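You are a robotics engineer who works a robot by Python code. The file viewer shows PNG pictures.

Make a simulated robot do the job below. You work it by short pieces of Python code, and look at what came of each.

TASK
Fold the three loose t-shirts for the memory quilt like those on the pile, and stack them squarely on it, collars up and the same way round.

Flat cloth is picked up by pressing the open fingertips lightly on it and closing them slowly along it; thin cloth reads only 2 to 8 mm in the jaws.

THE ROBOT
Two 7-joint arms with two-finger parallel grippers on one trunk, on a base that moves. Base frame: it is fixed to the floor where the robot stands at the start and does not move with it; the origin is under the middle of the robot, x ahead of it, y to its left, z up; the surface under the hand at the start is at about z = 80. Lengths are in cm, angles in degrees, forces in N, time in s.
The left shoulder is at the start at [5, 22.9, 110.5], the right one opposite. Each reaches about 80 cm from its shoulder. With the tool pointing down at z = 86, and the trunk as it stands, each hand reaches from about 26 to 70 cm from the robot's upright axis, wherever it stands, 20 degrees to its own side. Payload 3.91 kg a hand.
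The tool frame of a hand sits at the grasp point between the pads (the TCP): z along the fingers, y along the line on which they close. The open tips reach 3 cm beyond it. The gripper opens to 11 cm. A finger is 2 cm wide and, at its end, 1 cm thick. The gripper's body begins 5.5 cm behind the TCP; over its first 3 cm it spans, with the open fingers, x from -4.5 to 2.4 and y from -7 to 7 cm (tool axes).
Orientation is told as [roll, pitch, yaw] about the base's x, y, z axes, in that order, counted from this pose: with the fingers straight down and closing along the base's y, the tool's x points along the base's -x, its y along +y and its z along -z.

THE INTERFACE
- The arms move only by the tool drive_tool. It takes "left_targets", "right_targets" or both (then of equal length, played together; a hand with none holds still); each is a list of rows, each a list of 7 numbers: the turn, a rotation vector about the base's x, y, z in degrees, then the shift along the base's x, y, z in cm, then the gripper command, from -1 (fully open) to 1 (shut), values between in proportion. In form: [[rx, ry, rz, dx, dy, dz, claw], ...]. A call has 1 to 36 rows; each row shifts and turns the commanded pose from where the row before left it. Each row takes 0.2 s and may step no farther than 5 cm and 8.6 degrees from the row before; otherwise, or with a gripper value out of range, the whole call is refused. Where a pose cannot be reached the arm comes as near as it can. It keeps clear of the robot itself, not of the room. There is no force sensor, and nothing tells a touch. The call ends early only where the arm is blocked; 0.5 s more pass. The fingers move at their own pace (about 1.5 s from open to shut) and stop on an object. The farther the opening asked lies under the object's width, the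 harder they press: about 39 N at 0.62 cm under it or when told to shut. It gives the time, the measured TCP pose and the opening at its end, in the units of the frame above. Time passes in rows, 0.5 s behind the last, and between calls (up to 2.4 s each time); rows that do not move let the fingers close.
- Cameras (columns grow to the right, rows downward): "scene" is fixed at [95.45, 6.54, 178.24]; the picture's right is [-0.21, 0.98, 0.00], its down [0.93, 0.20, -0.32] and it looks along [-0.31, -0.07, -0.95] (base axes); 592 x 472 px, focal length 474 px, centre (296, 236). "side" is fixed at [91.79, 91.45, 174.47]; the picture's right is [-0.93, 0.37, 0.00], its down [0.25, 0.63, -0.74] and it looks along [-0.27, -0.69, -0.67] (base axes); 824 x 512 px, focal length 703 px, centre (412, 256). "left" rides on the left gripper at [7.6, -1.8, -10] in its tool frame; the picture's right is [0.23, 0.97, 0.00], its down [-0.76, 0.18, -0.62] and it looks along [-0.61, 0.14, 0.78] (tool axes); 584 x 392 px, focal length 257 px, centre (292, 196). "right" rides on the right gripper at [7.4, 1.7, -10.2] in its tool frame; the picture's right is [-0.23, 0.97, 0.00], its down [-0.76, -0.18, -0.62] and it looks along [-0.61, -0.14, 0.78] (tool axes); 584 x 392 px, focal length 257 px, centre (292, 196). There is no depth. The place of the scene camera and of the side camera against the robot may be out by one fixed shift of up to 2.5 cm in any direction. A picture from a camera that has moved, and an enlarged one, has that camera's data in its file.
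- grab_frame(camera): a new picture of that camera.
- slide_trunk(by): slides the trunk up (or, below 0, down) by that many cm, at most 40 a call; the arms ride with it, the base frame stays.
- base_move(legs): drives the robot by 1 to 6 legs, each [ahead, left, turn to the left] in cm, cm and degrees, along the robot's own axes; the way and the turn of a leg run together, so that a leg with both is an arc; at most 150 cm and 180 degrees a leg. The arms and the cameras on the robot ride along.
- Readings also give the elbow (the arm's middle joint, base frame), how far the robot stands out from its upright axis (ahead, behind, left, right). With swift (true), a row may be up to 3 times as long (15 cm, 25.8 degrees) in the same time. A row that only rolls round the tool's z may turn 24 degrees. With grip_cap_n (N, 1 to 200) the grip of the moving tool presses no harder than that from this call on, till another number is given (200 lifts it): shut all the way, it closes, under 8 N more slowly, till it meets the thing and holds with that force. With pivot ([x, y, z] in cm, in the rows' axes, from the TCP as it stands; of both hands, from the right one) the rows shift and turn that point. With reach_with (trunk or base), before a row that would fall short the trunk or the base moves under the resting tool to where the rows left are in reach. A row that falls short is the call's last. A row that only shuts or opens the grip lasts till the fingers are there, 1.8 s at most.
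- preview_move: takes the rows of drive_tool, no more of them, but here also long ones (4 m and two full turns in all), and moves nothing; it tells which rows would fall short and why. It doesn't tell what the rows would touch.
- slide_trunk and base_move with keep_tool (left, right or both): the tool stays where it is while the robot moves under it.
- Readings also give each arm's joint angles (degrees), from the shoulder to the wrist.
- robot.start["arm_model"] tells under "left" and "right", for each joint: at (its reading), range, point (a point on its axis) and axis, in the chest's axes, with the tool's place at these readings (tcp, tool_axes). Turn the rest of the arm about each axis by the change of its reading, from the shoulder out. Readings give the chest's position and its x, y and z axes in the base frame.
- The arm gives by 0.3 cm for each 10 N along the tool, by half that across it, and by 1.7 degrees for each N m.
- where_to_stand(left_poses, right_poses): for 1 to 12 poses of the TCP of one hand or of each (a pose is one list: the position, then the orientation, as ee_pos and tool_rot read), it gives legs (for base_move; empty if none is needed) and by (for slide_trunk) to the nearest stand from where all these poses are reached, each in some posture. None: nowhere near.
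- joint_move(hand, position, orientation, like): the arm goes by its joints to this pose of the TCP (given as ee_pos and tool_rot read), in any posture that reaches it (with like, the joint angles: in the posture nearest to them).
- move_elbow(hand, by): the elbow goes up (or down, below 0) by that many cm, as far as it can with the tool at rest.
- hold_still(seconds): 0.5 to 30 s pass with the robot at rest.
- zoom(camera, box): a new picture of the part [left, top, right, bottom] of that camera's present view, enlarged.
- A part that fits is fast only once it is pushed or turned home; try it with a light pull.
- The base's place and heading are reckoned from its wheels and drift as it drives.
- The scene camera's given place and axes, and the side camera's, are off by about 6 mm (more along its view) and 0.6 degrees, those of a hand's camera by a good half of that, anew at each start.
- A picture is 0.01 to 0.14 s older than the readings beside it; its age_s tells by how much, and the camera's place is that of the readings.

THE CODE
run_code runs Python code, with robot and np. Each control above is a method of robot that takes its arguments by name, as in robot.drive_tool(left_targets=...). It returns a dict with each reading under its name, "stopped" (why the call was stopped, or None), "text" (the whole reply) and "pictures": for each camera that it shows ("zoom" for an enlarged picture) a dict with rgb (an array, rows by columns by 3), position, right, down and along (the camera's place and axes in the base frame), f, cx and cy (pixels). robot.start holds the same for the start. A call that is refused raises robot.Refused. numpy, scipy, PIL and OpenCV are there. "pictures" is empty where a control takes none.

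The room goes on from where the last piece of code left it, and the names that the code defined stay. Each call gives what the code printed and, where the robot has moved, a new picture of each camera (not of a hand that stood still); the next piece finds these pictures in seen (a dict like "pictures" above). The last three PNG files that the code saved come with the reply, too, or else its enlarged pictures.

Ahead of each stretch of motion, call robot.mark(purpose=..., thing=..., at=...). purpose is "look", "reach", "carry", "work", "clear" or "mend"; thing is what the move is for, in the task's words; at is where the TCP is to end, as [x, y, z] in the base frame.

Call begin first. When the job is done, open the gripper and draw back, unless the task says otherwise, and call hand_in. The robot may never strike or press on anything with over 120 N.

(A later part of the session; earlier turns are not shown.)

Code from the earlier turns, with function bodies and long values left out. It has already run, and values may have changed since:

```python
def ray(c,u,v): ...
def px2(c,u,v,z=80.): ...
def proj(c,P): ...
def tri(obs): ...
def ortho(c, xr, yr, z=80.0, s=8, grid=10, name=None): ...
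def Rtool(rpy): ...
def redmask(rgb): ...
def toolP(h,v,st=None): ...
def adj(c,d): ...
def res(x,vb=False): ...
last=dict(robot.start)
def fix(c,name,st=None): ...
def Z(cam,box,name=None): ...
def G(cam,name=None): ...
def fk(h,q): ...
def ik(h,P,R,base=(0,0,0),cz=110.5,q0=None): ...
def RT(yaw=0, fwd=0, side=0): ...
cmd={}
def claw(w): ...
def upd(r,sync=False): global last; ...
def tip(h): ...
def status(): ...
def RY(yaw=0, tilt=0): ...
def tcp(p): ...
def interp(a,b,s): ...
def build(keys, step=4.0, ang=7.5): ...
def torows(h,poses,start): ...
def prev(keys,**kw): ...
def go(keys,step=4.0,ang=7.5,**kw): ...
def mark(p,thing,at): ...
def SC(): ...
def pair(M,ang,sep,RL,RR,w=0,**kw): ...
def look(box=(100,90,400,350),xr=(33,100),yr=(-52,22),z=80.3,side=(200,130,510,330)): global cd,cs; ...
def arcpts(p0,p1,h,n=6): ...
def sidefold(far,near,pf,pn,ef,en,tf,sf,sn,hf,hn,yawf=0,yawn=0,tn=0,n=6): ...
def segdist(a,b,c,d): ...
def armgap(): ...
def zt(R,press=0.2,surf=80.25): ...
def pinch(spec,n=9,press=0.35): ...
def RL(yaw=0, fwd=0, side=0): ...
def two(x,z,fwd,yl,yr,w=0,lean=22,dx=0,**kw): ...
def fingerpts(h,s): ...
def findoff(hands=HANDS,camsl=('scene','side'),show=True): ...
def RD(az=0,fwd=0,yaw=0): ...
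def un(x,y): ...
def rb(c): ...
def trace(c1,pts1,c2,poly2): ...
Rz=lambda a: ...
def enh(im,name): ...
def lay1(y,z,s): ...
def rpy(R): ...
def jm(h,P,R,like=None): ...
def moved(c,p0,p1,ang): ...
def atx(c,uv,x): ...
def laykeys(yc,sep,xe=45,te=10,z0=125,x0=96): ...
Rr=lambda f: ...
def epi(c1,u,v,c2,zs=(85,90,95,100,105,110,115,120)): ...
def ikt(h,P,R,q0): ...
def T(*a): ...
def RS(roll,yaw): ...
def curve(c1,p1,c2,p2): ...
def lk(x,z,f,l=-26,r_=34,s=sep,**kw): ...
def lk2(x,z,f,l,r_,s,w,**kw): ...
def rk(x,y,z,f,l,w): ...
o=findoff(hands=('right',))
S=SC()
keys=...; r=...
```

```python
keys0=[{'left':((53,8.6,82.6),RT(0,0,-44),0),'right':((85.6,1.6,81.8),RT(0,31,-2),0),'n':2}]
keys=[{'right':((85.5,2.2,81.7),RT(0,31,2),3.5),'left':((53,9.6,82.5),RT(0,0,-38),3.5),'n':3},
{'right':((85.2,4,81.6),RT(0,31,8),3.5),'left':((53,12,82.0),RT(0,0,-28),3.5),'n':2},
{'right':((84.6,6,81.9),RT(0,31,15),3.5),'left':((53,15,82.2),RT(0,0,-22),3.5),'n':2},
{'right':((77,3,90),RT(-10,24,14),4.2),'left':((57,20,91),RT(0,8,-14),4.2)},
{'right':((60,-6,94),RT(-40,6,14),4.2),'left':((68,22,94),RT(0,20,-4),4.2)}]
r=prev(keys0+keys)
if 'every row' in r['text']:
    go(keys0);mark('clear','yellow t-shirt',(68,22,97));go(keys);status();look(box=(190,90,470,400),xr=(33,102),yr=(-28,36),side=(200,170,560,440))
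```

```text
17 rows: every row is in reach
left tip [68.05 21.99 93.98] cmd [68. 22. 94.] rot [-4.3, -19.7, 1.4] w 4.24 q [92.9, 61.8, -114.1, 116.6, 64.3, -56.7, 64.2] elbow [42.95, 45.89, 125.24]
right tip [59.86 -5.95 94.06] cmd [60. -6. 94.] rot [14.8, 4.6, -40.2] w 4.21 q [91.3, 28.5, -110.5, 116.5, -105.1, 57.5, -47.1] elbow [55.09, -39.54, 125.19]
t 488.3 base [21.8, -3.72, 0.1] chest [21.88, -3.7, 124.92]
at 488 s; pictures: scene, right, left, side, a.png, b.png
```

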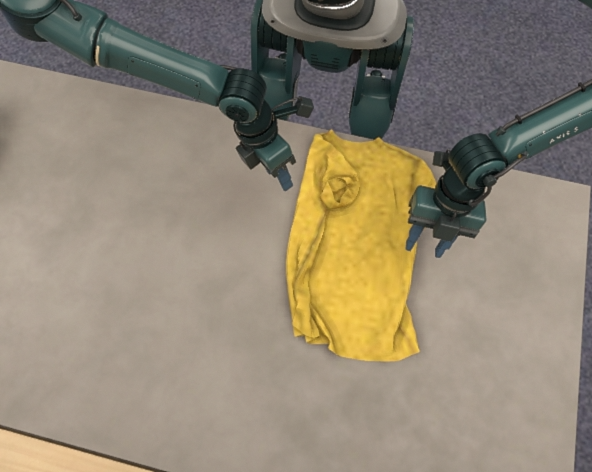

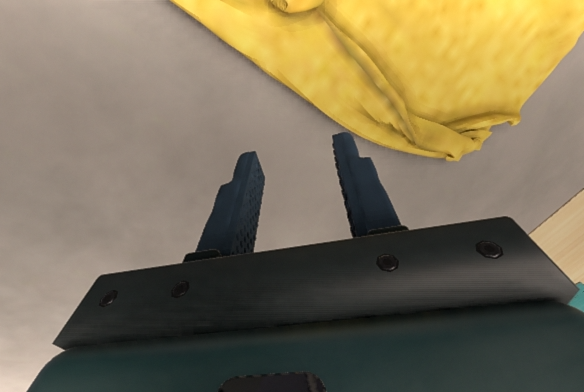

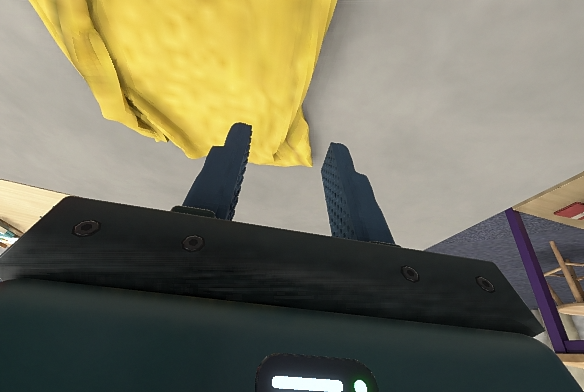

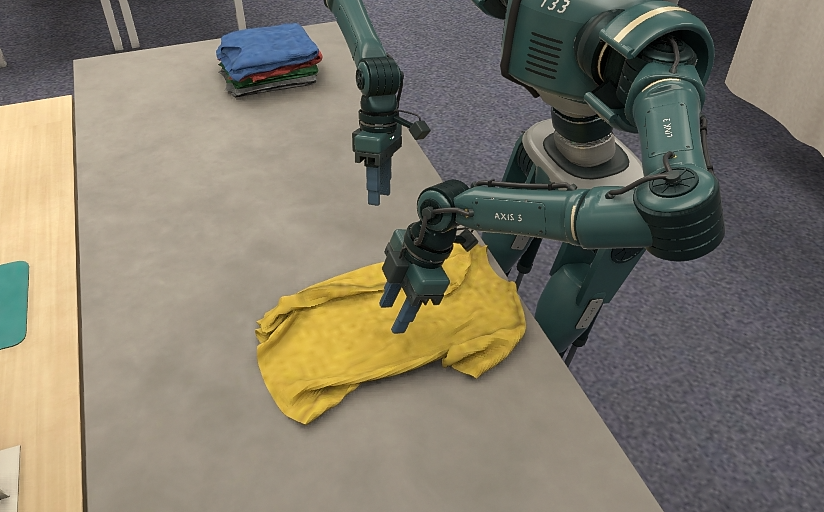

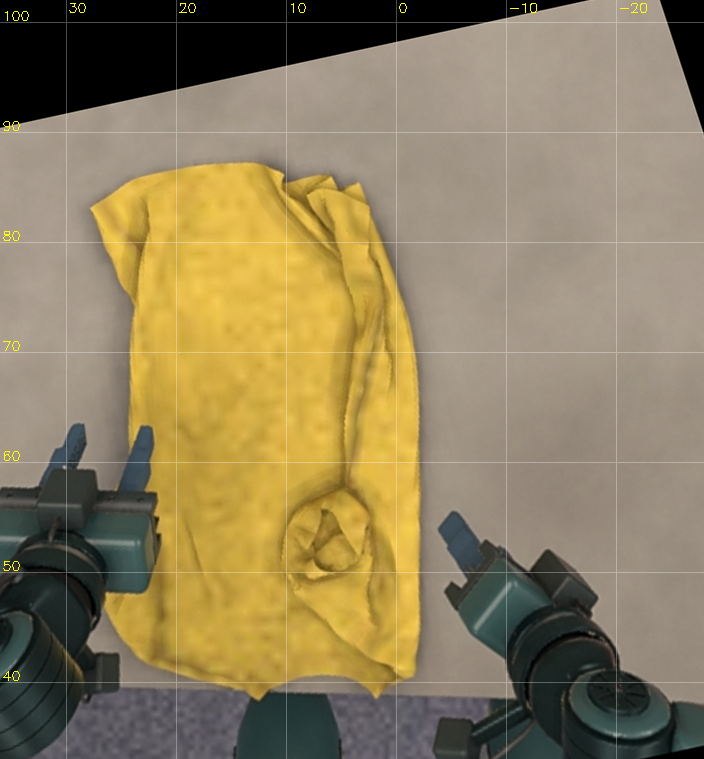

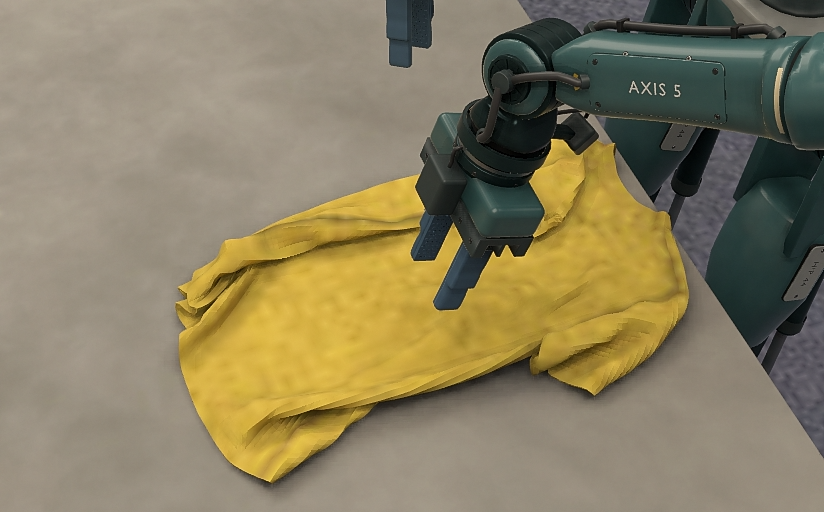

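```python
mark('reach','yellow t-shirt',(83,24.5,85))
r=robot.base_move(legs=[[0,14.5,0]]);upd(r,True)
o=findoff(hands=('left',));print(o,last['robot x, y, heading'])
keys=[{'left':((79,29,88),RT(-8,26,-4),4.2),'right':((76,4,89),RT(-25,22,12),3)},
{'left':((83.3,24.3,83),RT(-15,28,-3),4.2),'right':((84.5,3.2,84),RT(0,30,8),0.0)}]
r=prev(keys)
if 'every row' in r['text']:
    go(keys);status();print(armgap());look(box=(190,90,470,400),xr=(33,102),yr=(-28,36),side=(200,170,560,440))
```

```text
[ 0.8 -0.6  0. ] [22.07, 10.94, 0.1]
9 rows: every row is in reach
left tip [83.32 24.39 83.02] cmd [83.3 24.3 83. ] rot [4.3, -27.9, -15.2] w 4.24 q [76.3, 22.6, -112.4, 70.3, 57.1, -43.0, 55.9] elbow [55.24, 44.39, 117.35]
right tip [84.39  3.15 84.06] cmd [84.5  3.2 84. ] rot [9.2, -29.8, -4.7] w 0.01 q [81.9, 15.1, -122.2, 67.5, -118.3, 35.5, -100.0] elbow [56.92, -18.07, 119.92]
t 493.2 base [22.07, 10.97, 0.1] chest [21.97, 11.15, 125.1]
21.3
at 493 s; pictures: scene, right, left, side, off.png, a.png, b.png
```

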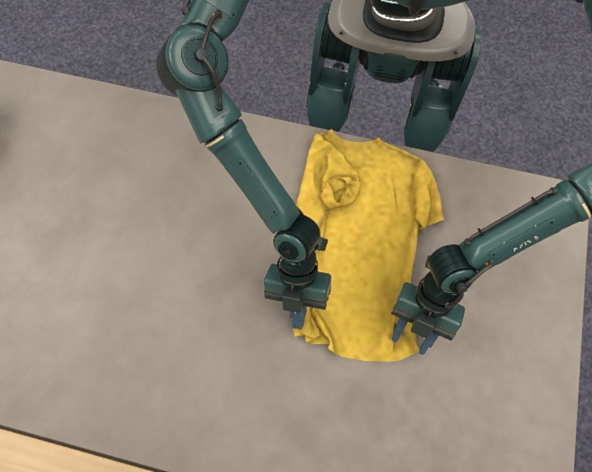

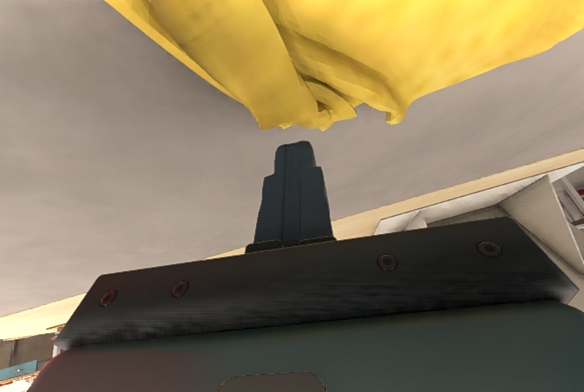

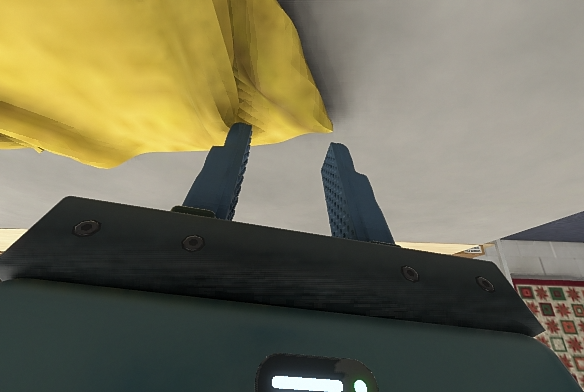

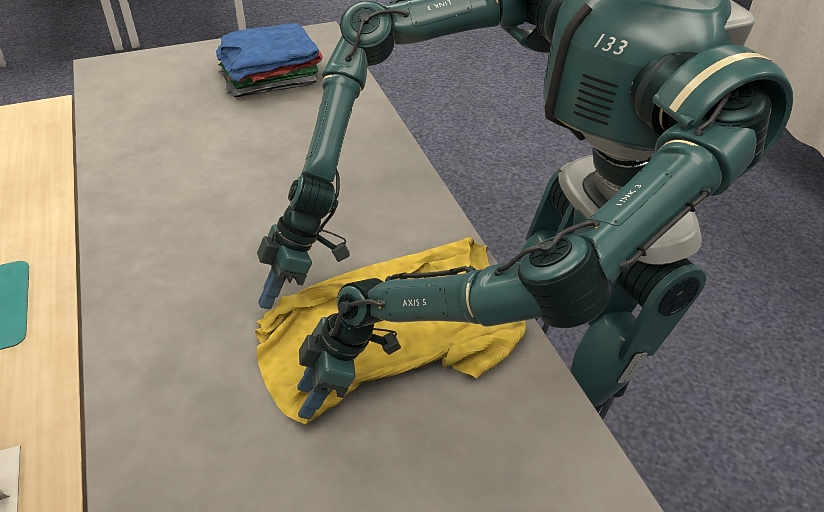

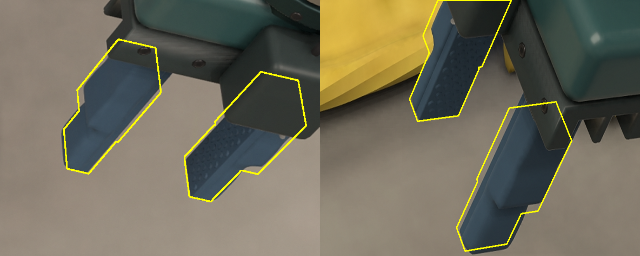

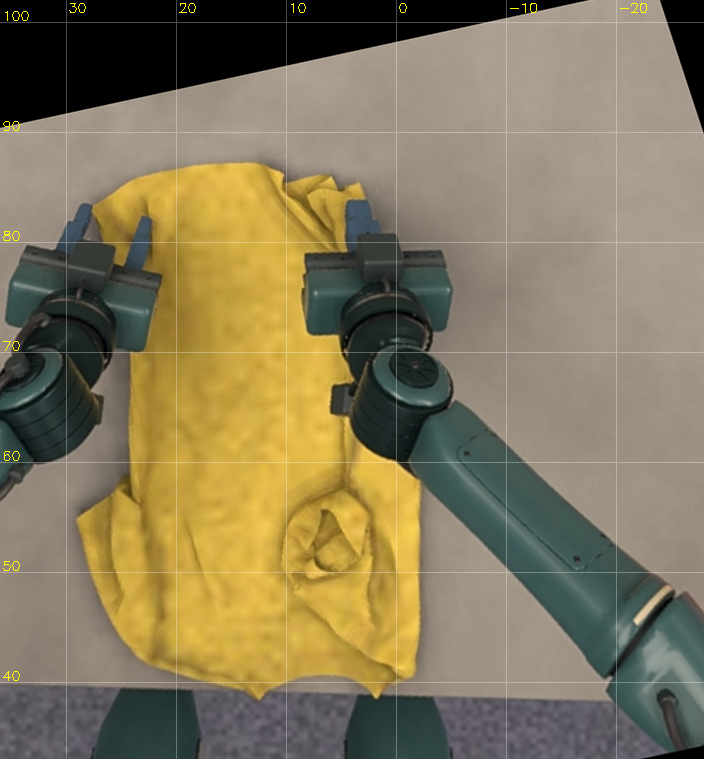

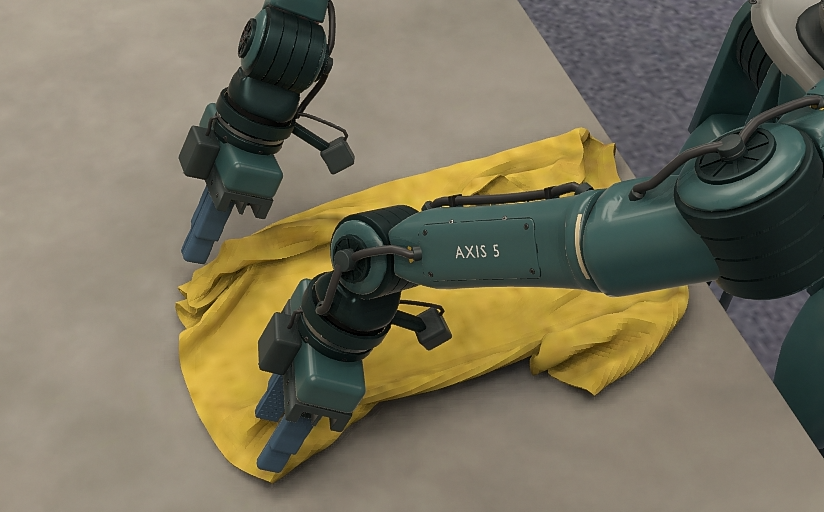

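```python
OFF=np.array([0.8,-0.5,0])
mark('mend','yellow t-shirt',(85,-0.5,83))
Rr_=RT(0,30,3);Rl_=RT(0,28,-2)
zr=zt(Rr_,0.25,80.45);zl=zt(Rl_,0.35,80.25);print(zr,zl)
keys=[{'left':((84,24.2,82),Rl_,4.0),'right':((85.3,3.7,82.5),Rr_,0),'n':2},
{'left':((84,24.2,zl),Rl_,4.0),'right':((85.3,3.7,zr),Rr_,0),'n':2},
{'left':((84,23.3,zl+0.08),Rl_,0),'right':((86.5,-0.6,zr),Rr_,0),'n':8},{'left':(None,None,0),'right':((86.3,-0.8,83),Rr_,0),'n':2}]
r=prev(keys)
if 'every row' in r['text']:
    go(keys);status();look(box=(190,90,470,400),xr=(33,102),yr=(-28,36),side=(200,170,560,440))
```

```text
80.69931476737729 80.36918557339455
14 rows: every row is in reach
left tip [84.19 23.36 80.67] cmd [84.   23.3  80.45] rot [-2.2, -28.5, 1.4] w 0.4 q [72.4, 18.4, -110.2, 63.3, 55.5, -43.1, 68.9] elbow [55.33, 42.28, 115.14]
right tip [86.31 -0.91 83.01] cmd [86.3 -0.8 83. ] rot [3.6, -30.0, -1.8] w 0.01 q [81.0, 15.5, -123.1, 61.9, -114.2, 35.8, -108.5] elbow [56.69, -18.13, 118.86]
t 496.5 base [22.07, 10.97, 0.1] chest [21.87, 11.21, 124.95]
at 496 s; pictures: scene, right, left, side, a.png, b.png
```

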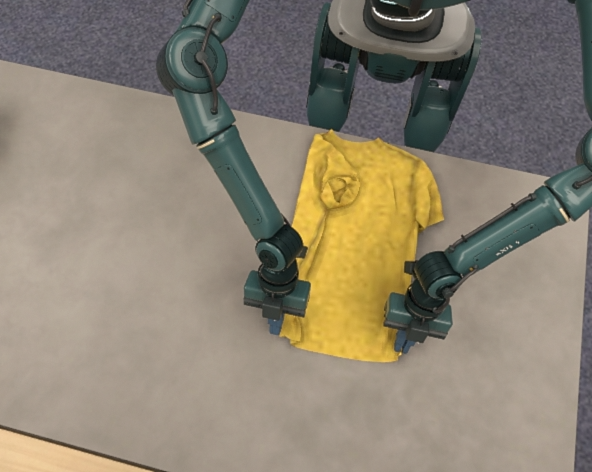

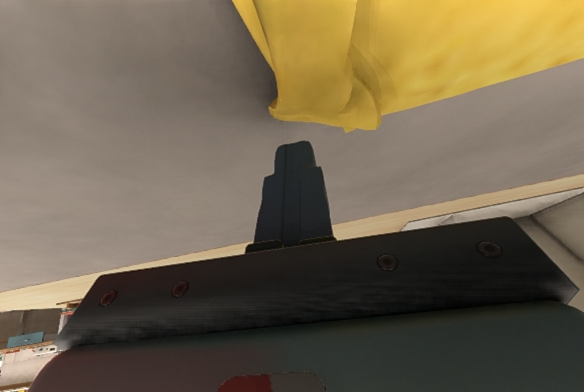

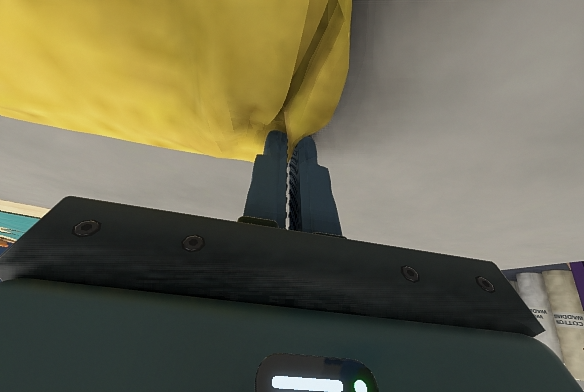

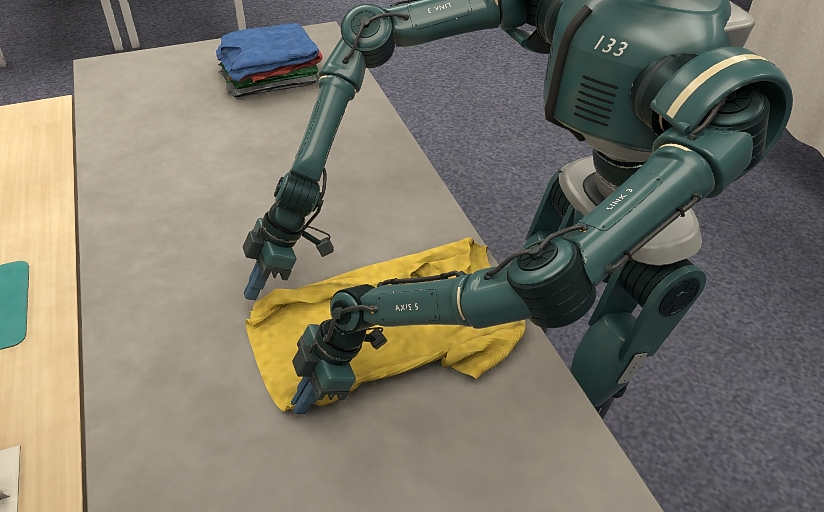

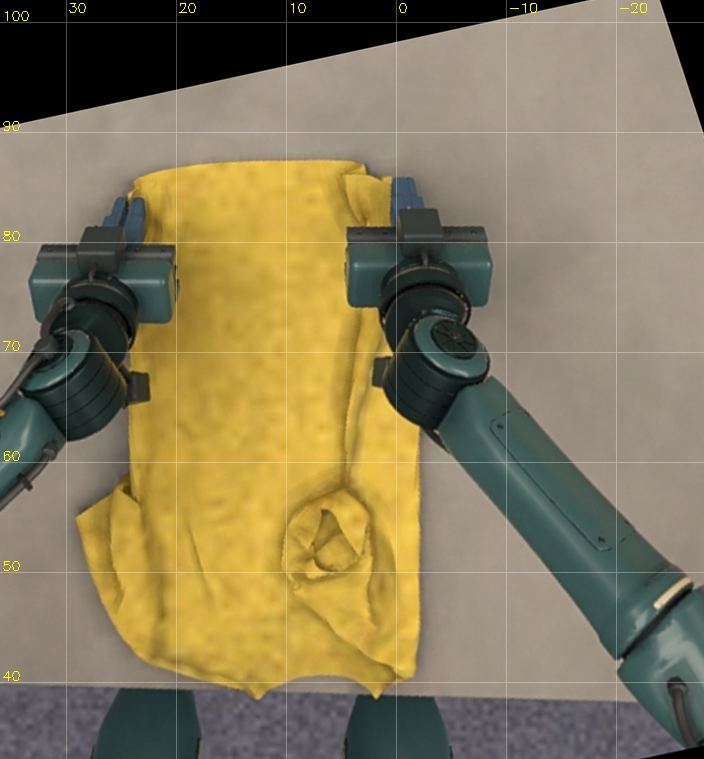

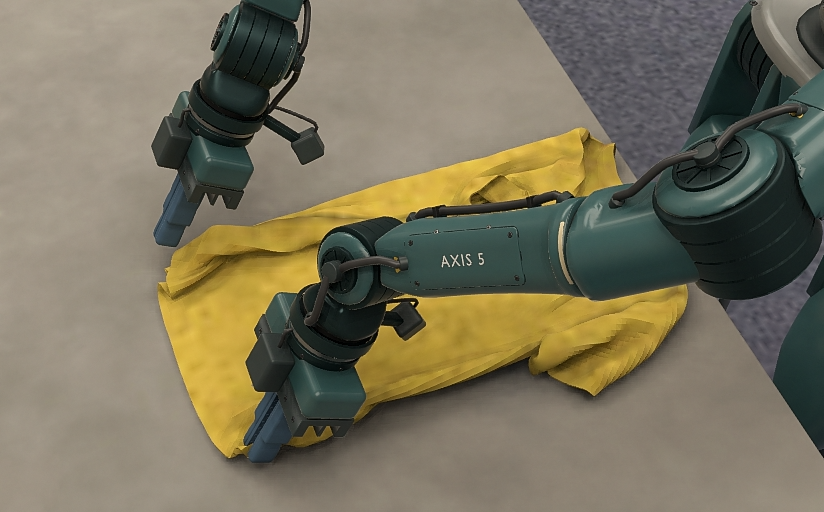

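```python
mark('reach','yellow t-shirt',(50.8,24.2,83))
keys=[{'right':((74,2,90),RT(0,20,6),3)},{'right':((55,14,89),RT(0,4,6),4.2)},{'right':((50.8,24.2,84),RT(0,0,4),4.2)}]
r=prev(keys)
if 'every row' in r['text']:
    go(keys);status();print(armgap())
    c=G('right');print([px2(c,u,v,81).round(1) for u,v in [(292,146)]])
```

```text
14 rows: every row is in reach
left tip [84.18 23.31 80.67] cmd [84.   23.3  80.45] rot [-2.1, -28.5, 1.2] w 0.4 q [72.7, 18.2, -111.0, 63.2, 55.9, -42.7, 69.2] elbow [55.21, 41.95, 115.58]
right tip [50.78 24.15 84.04] cmd [50.8 24.2 84. ] rot [4.0, 0.0, -0.1] w 4.18 q [79.8, -11.0, -116.9, 90.1, -102.2, 61.7, -73.3] elbow [56.32, -3.77, 118.89]
t 499.7 base [22.07, 10.97, 0.1] chest [21.87, 11.2, 124.99]
17.2
[array([51.5, 23.8, 81. ])]
at 500 s; pictures: scene, right, side
```

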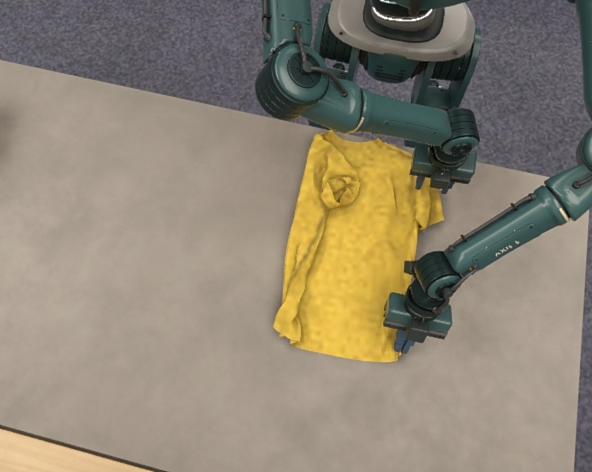

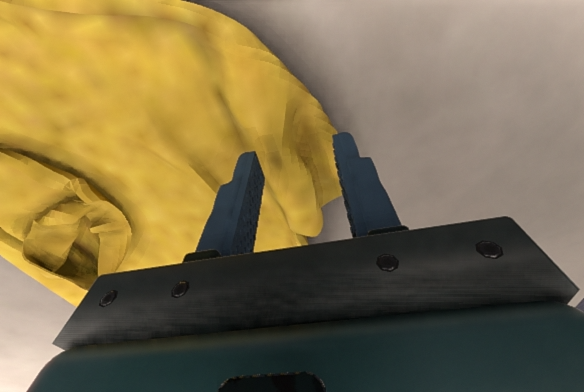

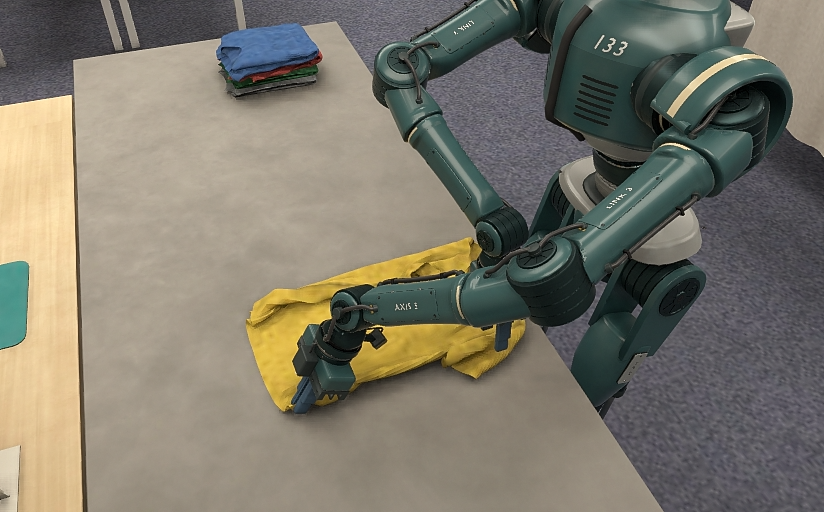

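```python
e=px2(c,333,130,81.3);print(e,px2(c,318,100,81.3))
yp=float(np.clip(e[1]-2.7,23.2,24.6))
pinch({'right':((51.2,yp),(0,-0.9),80.4)},n=8)
print(last['left_gripper_width'],last['right_gripper_width'],yp)
if min(last['left_gripper_width'],last['right_gripper_width'])>0.15:
    mark('work','yellow t-shirt',(51,9,85))
    keys=sidefold('left','right',cmd['left'][0],cmd['right'][0],(85.5,15.6,82.0),(51.2,34.6-yp+0.3,83.2),29,8,42,3.0,5.3)
    r=prev(keys,step=3.0)
    if 'every row' in r['text']:
        go(keys,step=3.0);status();print(armgap());look(box=(190,90,470,400),xr=(33,102),yr=(-28,36),side=(200,170,560,440))
```

```text
[50.89646182 26.64001849 81.3       ] [48.7799106  26.00643291 81.3       ]
0.4 0.54 23.940018492552017
10 rows: every row is in reach
left tip [85.65 15.5  81.85] cmd [85.5 15.6 82. ] rot [9.1, -28.9, -4.4] w 0.37 q [72.3, -0.6, -111.7, 46.3, 57.2, -53.3, 66.6] elbow [56.43, 32.2, 114.91]
right tip [51.19 11.06 83.24] cmd [51.2  10.96 83.2 ] rot [42.1, 0.1, 0.0] w 0.51 q [72.3, 37.0, -123.9, 115.5, -134.3, 17.4, -80.2] elbow [50.99, -28.97, 115.97]
t 504.6 base [22.06, 10.98, 0.1] chest [21.92, 11.23, 124.91]
26.8
at 505 s; pictures: scene, right, left, side, a.png, b.png
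```

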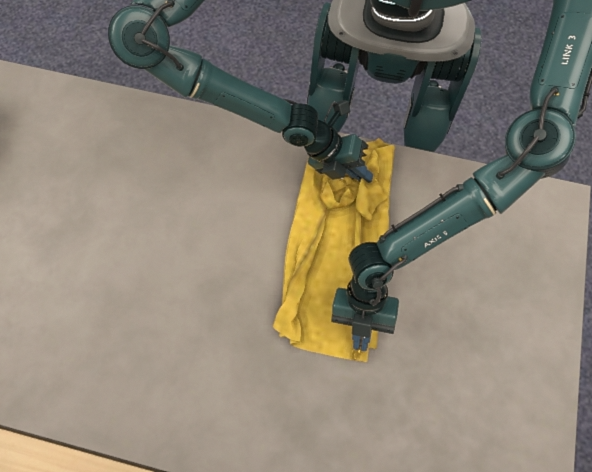

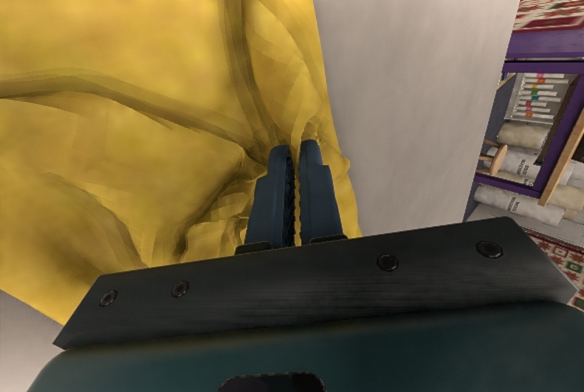

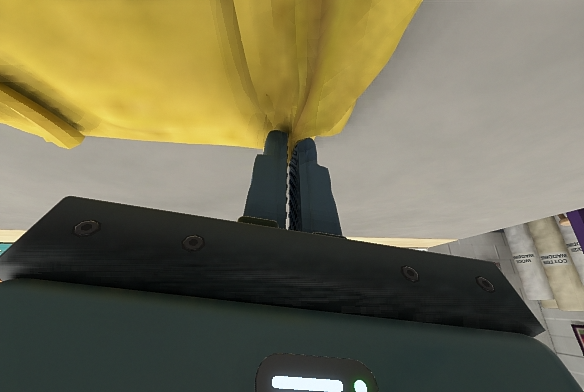

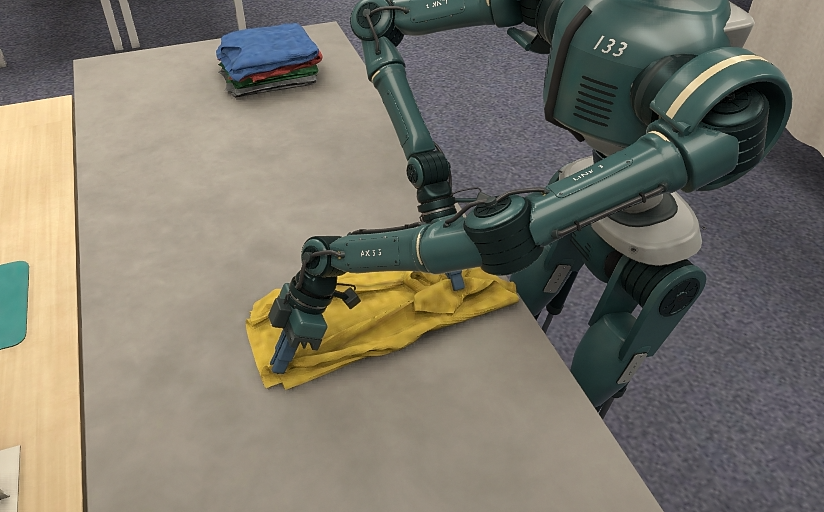

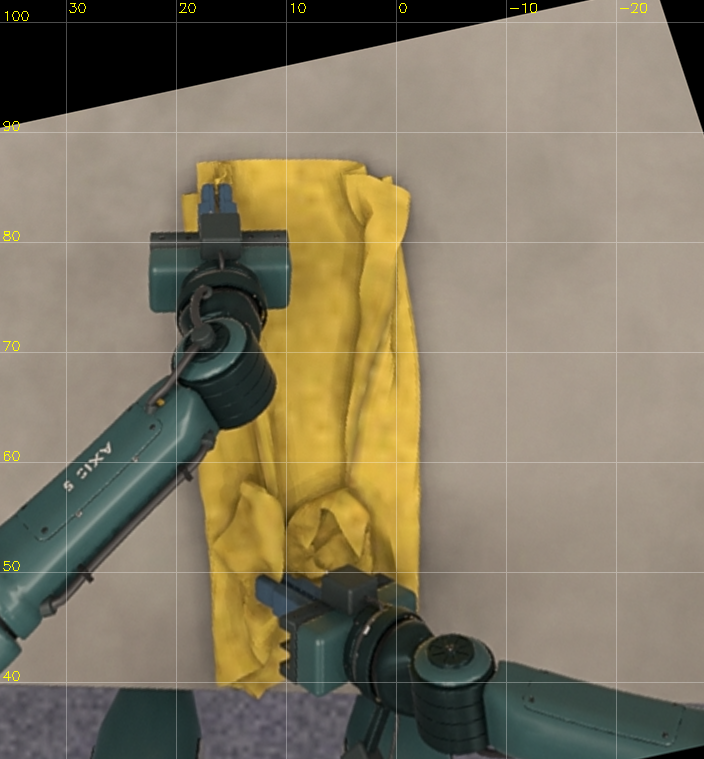

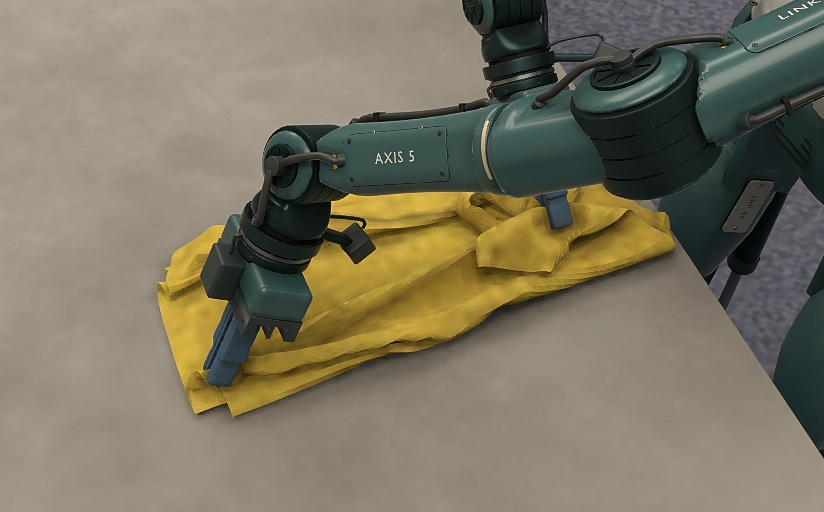

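```python
keys=[{'left':((85.8,14.2,82.5),RT(0,30,6),0),'right':((51.0,10.7,83.1),RT(0,0,42),0),'n':2},{'left':((86,12.8,82.0),RT(0,30,4),0),'right':((50.8,10.5,82.9),RT(0,0,42),0),'n':2}]
r=prev(keys)
if 'every row' in r['text']:
    go(keys);status();look(box=(250,110,450,390),xr=(33,95),yr=(-15,32),side=(220,220,560,430))
```

```text
4 rows: every row is in reach
left tip [86.09 12.89 81.91] cmd [86.  12.8 82. ] rot [4.9, -30.1, -2.4] w 0.39 q [70.9, -3.4, -109.6, 42.2, 57.2, -50.5, 66.0] elbow [55.74, 30.4, 114.23]
right tip [50.8  10.54 82.99] cmd [50.8 10.5 82.9] rot [42.0, 0.2, 0.0] w 0.51 q [71.3, 38.0, -123.7, 115.9, -135.3, 17.6, -80.3] elbow [50.49, -29.52, 115.63]
t 506.1 base [22.07, 10.97, 0.1] chest [21.99, 11.19, 124.86]
at 506 s; pictures: scene, right, left, side, a.png, b.png
```

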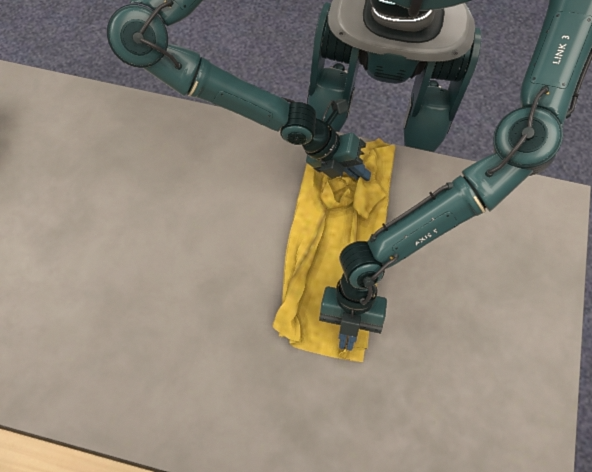

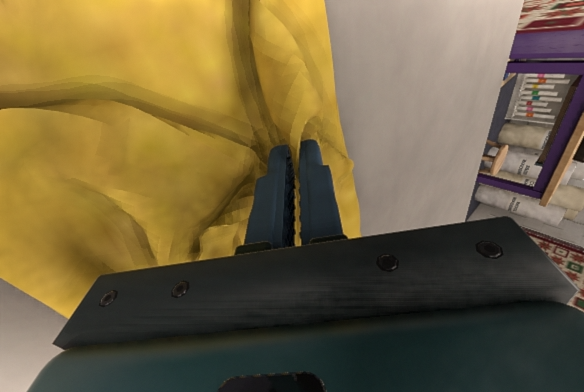

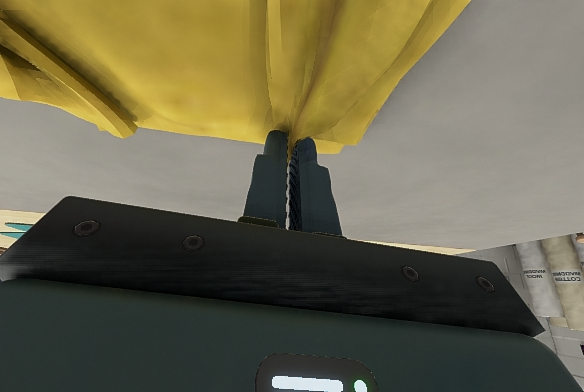

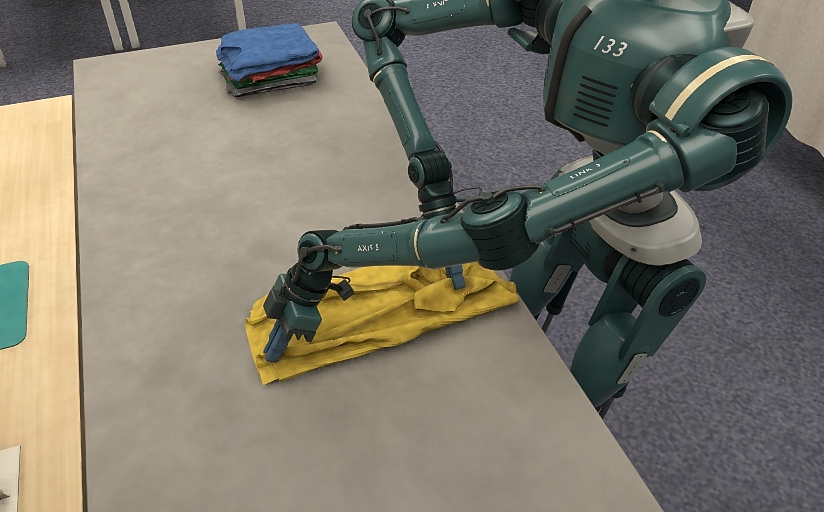

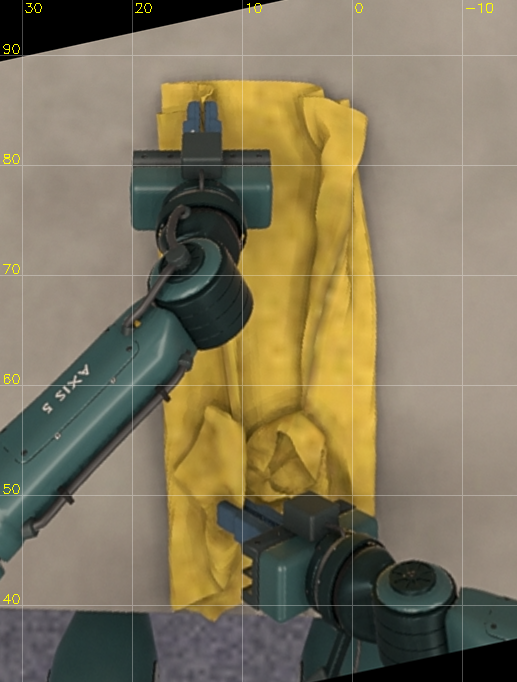

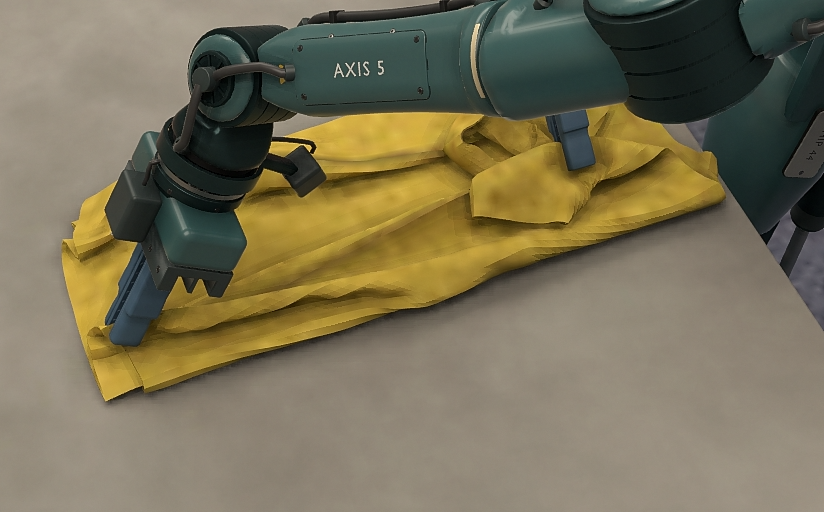

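```python
mark('clear','yellow t-shirt',(80,14,88))
keys=[{'left':((86,11.9,82.2),RT(0,30,2),3),'right':((50.8,9.7,83.3),RT(0,0,38),3),'n':3},
{'left':((85.3,9.5,83.3),RT(0,30,-3),3),'right':((51,7.5,85),RT(0,0,34),3),'n':2},
{'left':((81,13,89),RL(-35,18,-12),4.3),'right':((61,0,92),RL(-40,4,28),4.3)},
two(78,87,-2,14.3,1.3,w=4.3)]
r=prev(keys)
if 'every row' in r['text']:
    go(keys);status()
    mark('reach','yellow t-shirt',(83,14,84))
    r=robot.base_move(legs=[[0,-3,0]],keep_tool='both');upd(r,True)
    r=robot.slide_trunk(by=-11.5,keep_tool='both');upd(r,True)
    status();look(box=(250,110,450,390),xr=(33,95),yr=(-15,32),side=(220,220,560,430))
```

```text
19 rows: every row is in reach
left tip [77.96 14.37 86.87] cmd [78.  14.3 87. ] rot [-2.2, -22.0, -89.3] w 4.3 q [73.0, 14.7, -94.2, 54.4, 101.4, -61.7, -56.0] elbow [55.75, 39.69, 116.13]
right tip [77.84  1.16 87.04] cmd [78.   1.3 87. ] rot [-2.2, 21.9, -90.8] w 4.29 q [82.4, 22.6, -113.1, 60.2, -59.8, 53.9, -64.2] elbow [55.95, -22.24, 120.48]
t 510.8 base [22.07, 10.97, 0.1] chest [21.84, 11.26, 125.03]
left tip [78.09 14.38 86.96] cmd [78.09 14.38 86.96] rot [-2.2, -22.0, -89.2] w 4.3 q [84.2, 23.7, -92.1, 67.3, 104.9, -70.6, -49.9] elbow [55.63, 42.05, 110.79]
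right tip [77.89  1.16 87.09] cmd [77.89  1.16 87.09] rot [-2.2, 22.0, -90.8] w 4.29 q [94.8, 23.4, -111.1, 68.7, -58.8, 61.4, -54.3] elbow [56.02, -25.1, 115.68]
t 514.6 base [21.72, 7.93, 0.2] chest [21.99, 8.18, 113.62]
at 515 s; pictures: scene, right, left, side, a.png, b.png
```

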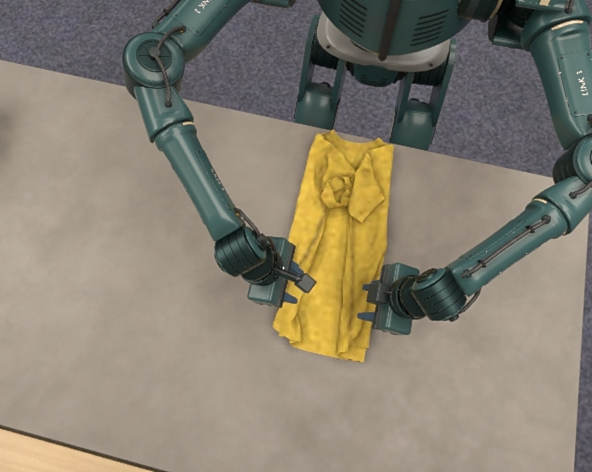

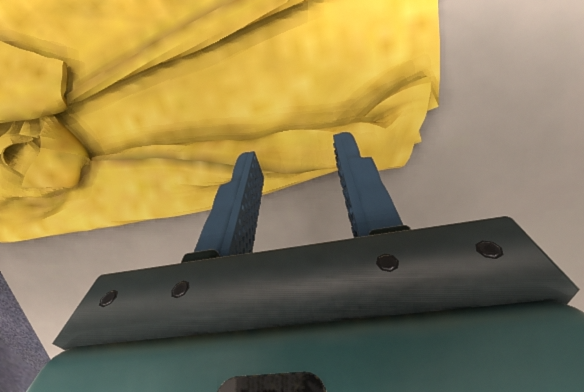

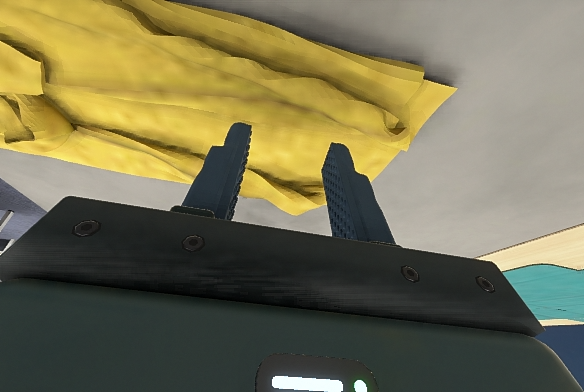

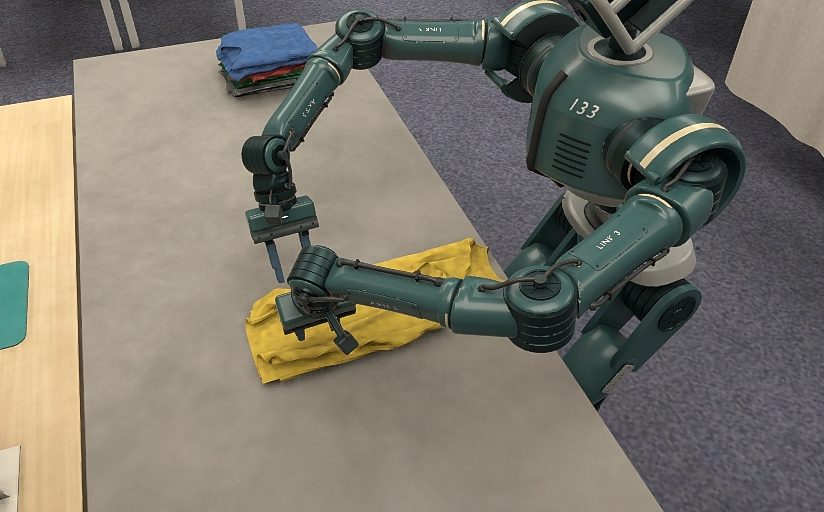

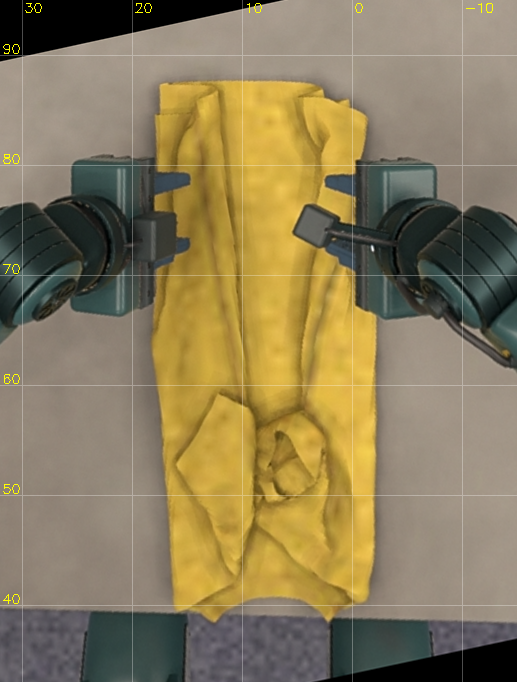

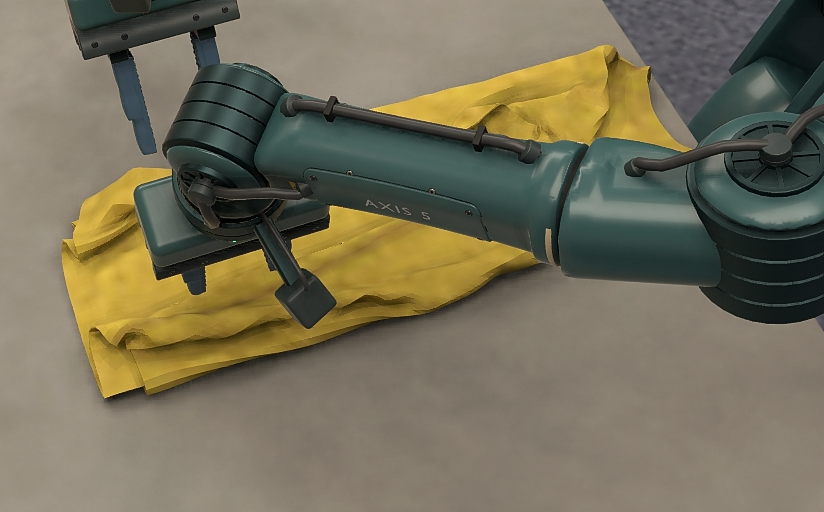

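```python
S=SC()
for z in (80.4,81.2):
    print(z,'R:',[px2(S['right'],u,v,z)[:2].round(1).tolist() for u,v in [(439,30),(439,105),(420,142),(405,165)]],'L:',[px2(S['left'],u,v,z)[:2].round(1).tolist() for u,v in [(457,88),(424,72),(408,148),(375,180)]])
```

```text
80.4 R: [[88.2, 7.0], [88.0, 2.2], [86.5, -0.3], [85.3, -1.8]] L: [[88.5, 16.7], [85.8, 17.1], [88.9, 10.6], [88.6, 5.2]]
81.2 R: [[87.9, 6.9], [87.7, 2.2], [86.3, -0.1], [85.1, -1.7]] L: [[87.9, 17.1], [85.3, 17.5], [88.3, 11.3], [88.0, 6.2]]
at 515 s; pictures: none, as the robot has not moved
```

```python
yl,yr=14.3,2.0
keys=[two(84.5,83,-2,yl,yr,w=4.4,dx=0.8,n=3)]
r=prev(keys+[two(84.5,80.4,-2,yl,yr,w=4.4,dx=0.8,n=2)])
if 'every row' in r['text']:
    go(keys)
    pinch({'left':((84.9,yl),(-1,0),80.4),'right':((84.1,yr),(-1,0),80.4)},n=8,press=0.4)
    status()
    if min(last['left_gripper_width'],last['right_gripper_width'])>0.3:
        mark('work','yellow t-shirt',(44,1,86))
        keys=[two(82.7,84,0,yl,yr,dx=0.8),two(80,89,5,yl-.1,yr-.2,dx=0.7),two(75.3,93.5,10,yl-.3,yr-.5,dx=0.6),two(68.3,95.5,15,yl-.6,yr-.8,dx=0.5)]
        r=prev(keys)
        if 'every row' in r['text']:
            go(keys);status();look(box=(250,90,450,330),xr=(33,80),yr=(-15,32),side=(300,130,560,400))
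```

```text
5 rows: every row is in reach
left tip [83.86 14.33 80.65] cmd [83.9  14.3  80.45] rot [-2.0, -22.1, -89.4] w 0.52 q [77.2, 7.2, -88.2, 31.7, 104.9, -72.6, -70.4] elbow [57.31, 33.53, 106.82]
right tip [83.43  2.14 81.01] cmd [83.1   2.   80.45] rot [-2.0, 22.4, -91.0] w 0.45 q [83.2, 9.5, -107.4, 37.5, -56.7, 66.0, -69.7] elbow [57.76, -17.93, 109.25]
t 518.1 base [21.72, 7.93, 0.2] chest [21.78, 8.17, 113.61]
7 rows: every row is in reach
left tip [68.69 13.55 95.51] cmd [68.55 13.7  95.5 ] rot [16.0, -21.3, -96.1] w 0.48 q [97.2, 40.1, -95.2, 111.6, 88.2, -61.8, -20.2] elbow [51.48, 49.48, 116.23]
right tip [67.97  1.33 95.58] cmd [68.05  1.2  95.5 ] rot [15.8, 21.3, -84.4] w 0.44 q [117.6, 38.5, -119.5, 113.8, -80.0, 45.8, -22.3] elbow [49.97, -32.63, 124.09]
t 520.1 base [21.73, 7.93, 0.2] chest [22.01, 8.21, 113.32]
at 520 s; pictures: scene, right, left, side, a.png, b.png
```

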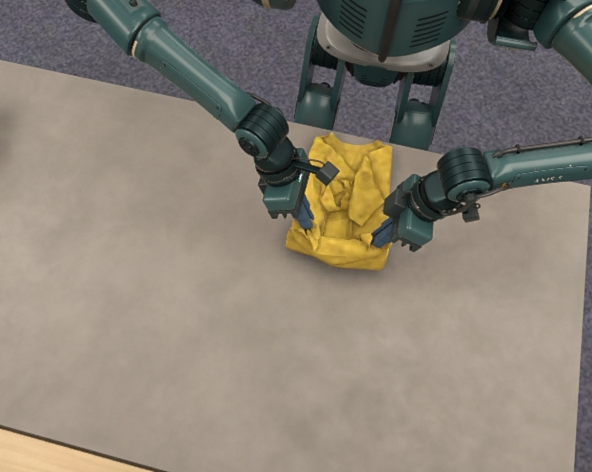

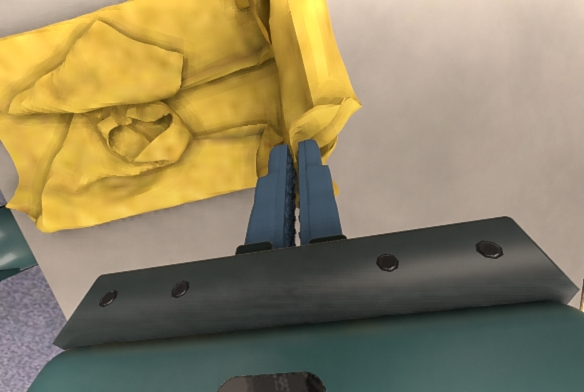

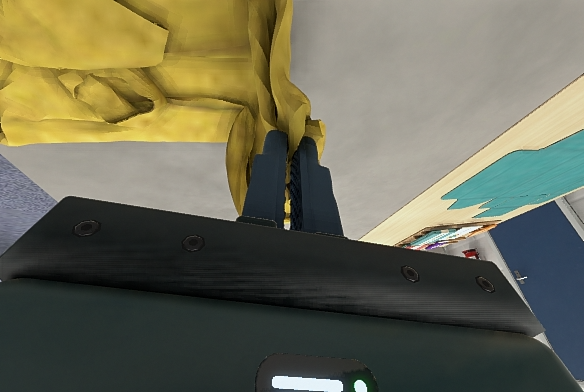

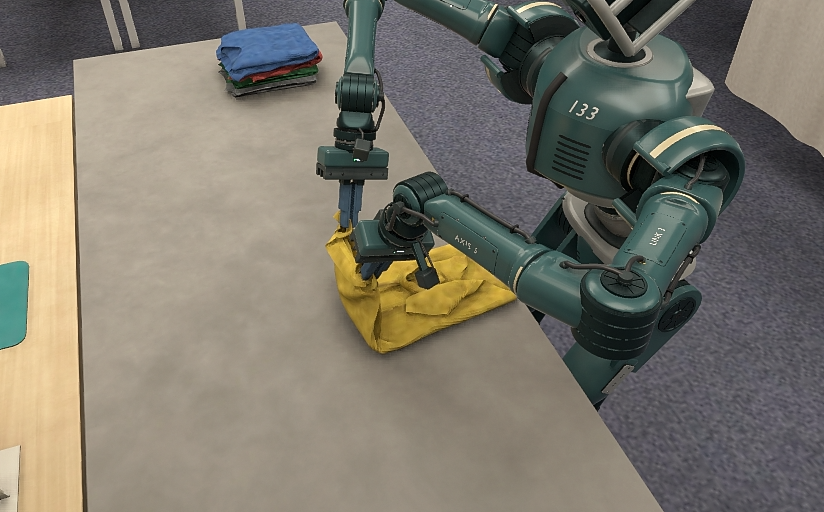

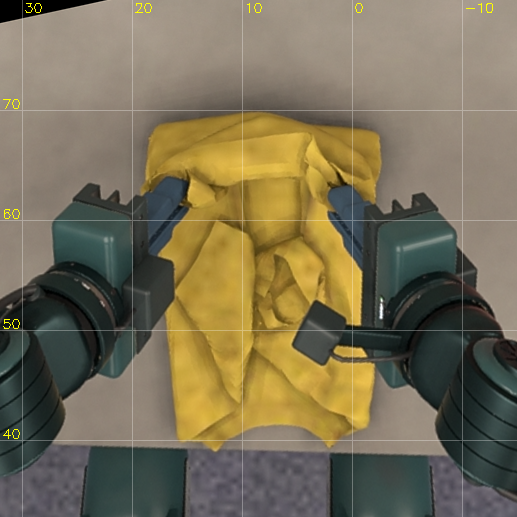

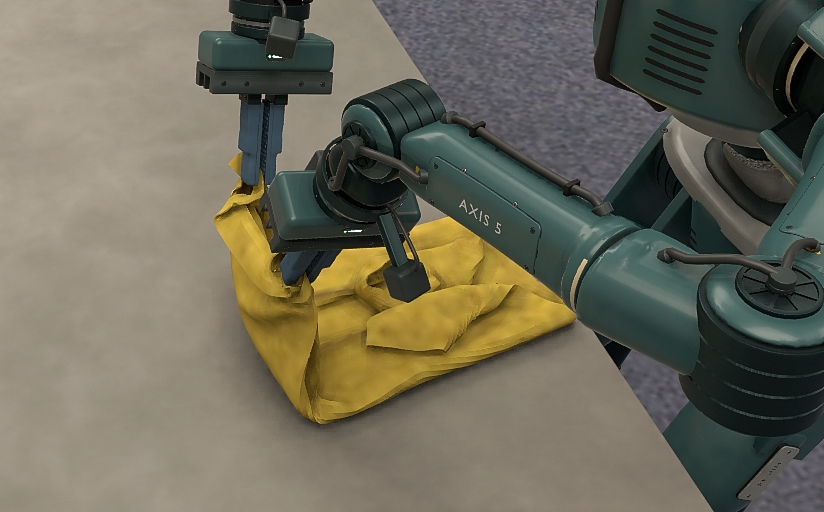

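```python
r=robot.base_move(legs=[[-14,0,0]]);upd(r,True)
status()
yl,yr=13.1,0.7
keys=[two(50,92.3,22,yl+.2,yr+.2,dx=0.5),two(46.3,87.7,25,yl,yr,dx=0.5),two(44,83.5,28,yl,yr,dx=0.5)]
keys2=[two(43.4,83.4,18,yl,yr,w=3.5,n=3),two(41,82.9,10,yl,yr,w=3.5,n=2),two(38.2,82.9,6,yl,yr,w=3.5,n=2),two(39,88,2,yl,yr,w=3.5),two(47,91,-2,yl+2,yr,w=4.8)]
r=prev(keys+keys2,step=3)
if 'every row' in r['text']:
    go(keys,step=3);status();look(box=(270,100,420,260),xr=(30,70),yr=(-12,28),z=82,side=(350,190,570,370))
```

```text
left tip [54.64 13.64 95.58] cmd [54.64 13.64 95.58] rot [16.0, -21.2, -96.0] w 0.48 q [97.2, 40.1, -95.1, 111.5, 88.3, -61.9, -20.4] elbow [37.72, 49.45, 116.31]
right tip [54.02  1.31 95.66] cmd [54.02  1.31 95.66] rot [16.1, 21.5, -84.2] w 0.44 q [117.7, 38.6, -119.6, 114.0, -80.5, 45.5, -22.0] elbow [35.9, -32.42, 124.1]
t 522.0 base [7.73, 8.45, 0.1] chest [7.9, 8.16, 113.37]
19 rows: every row is in reach
left tip [44.2  13.05 83.47] cmd [44.25 13.1  83.5 ] rot [29.9, -19.2, -100.9] w 0.5 q [80.6, 42.1, -108.0, 136.4, 34.4, -62.2, 13.2] elbow [36.75, 50.73, 108.28]
right tip [43.65  0.79 83.41] cmd [43.75  0.7  83.5 ] rot [29.9, 19.4, -79.5] w 0.44 q [93.6, 44.4, -122.6, 139.3, -148.8, 54.5, 21.1] elbow [36.34, -35.27, 113.04]
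t 524.1 base [7.99, 8.06, 0.3] chest [7.95, 8.26, 112.56]
at 524 s; pictures: scene, right, left, side, a.png, b.png
```

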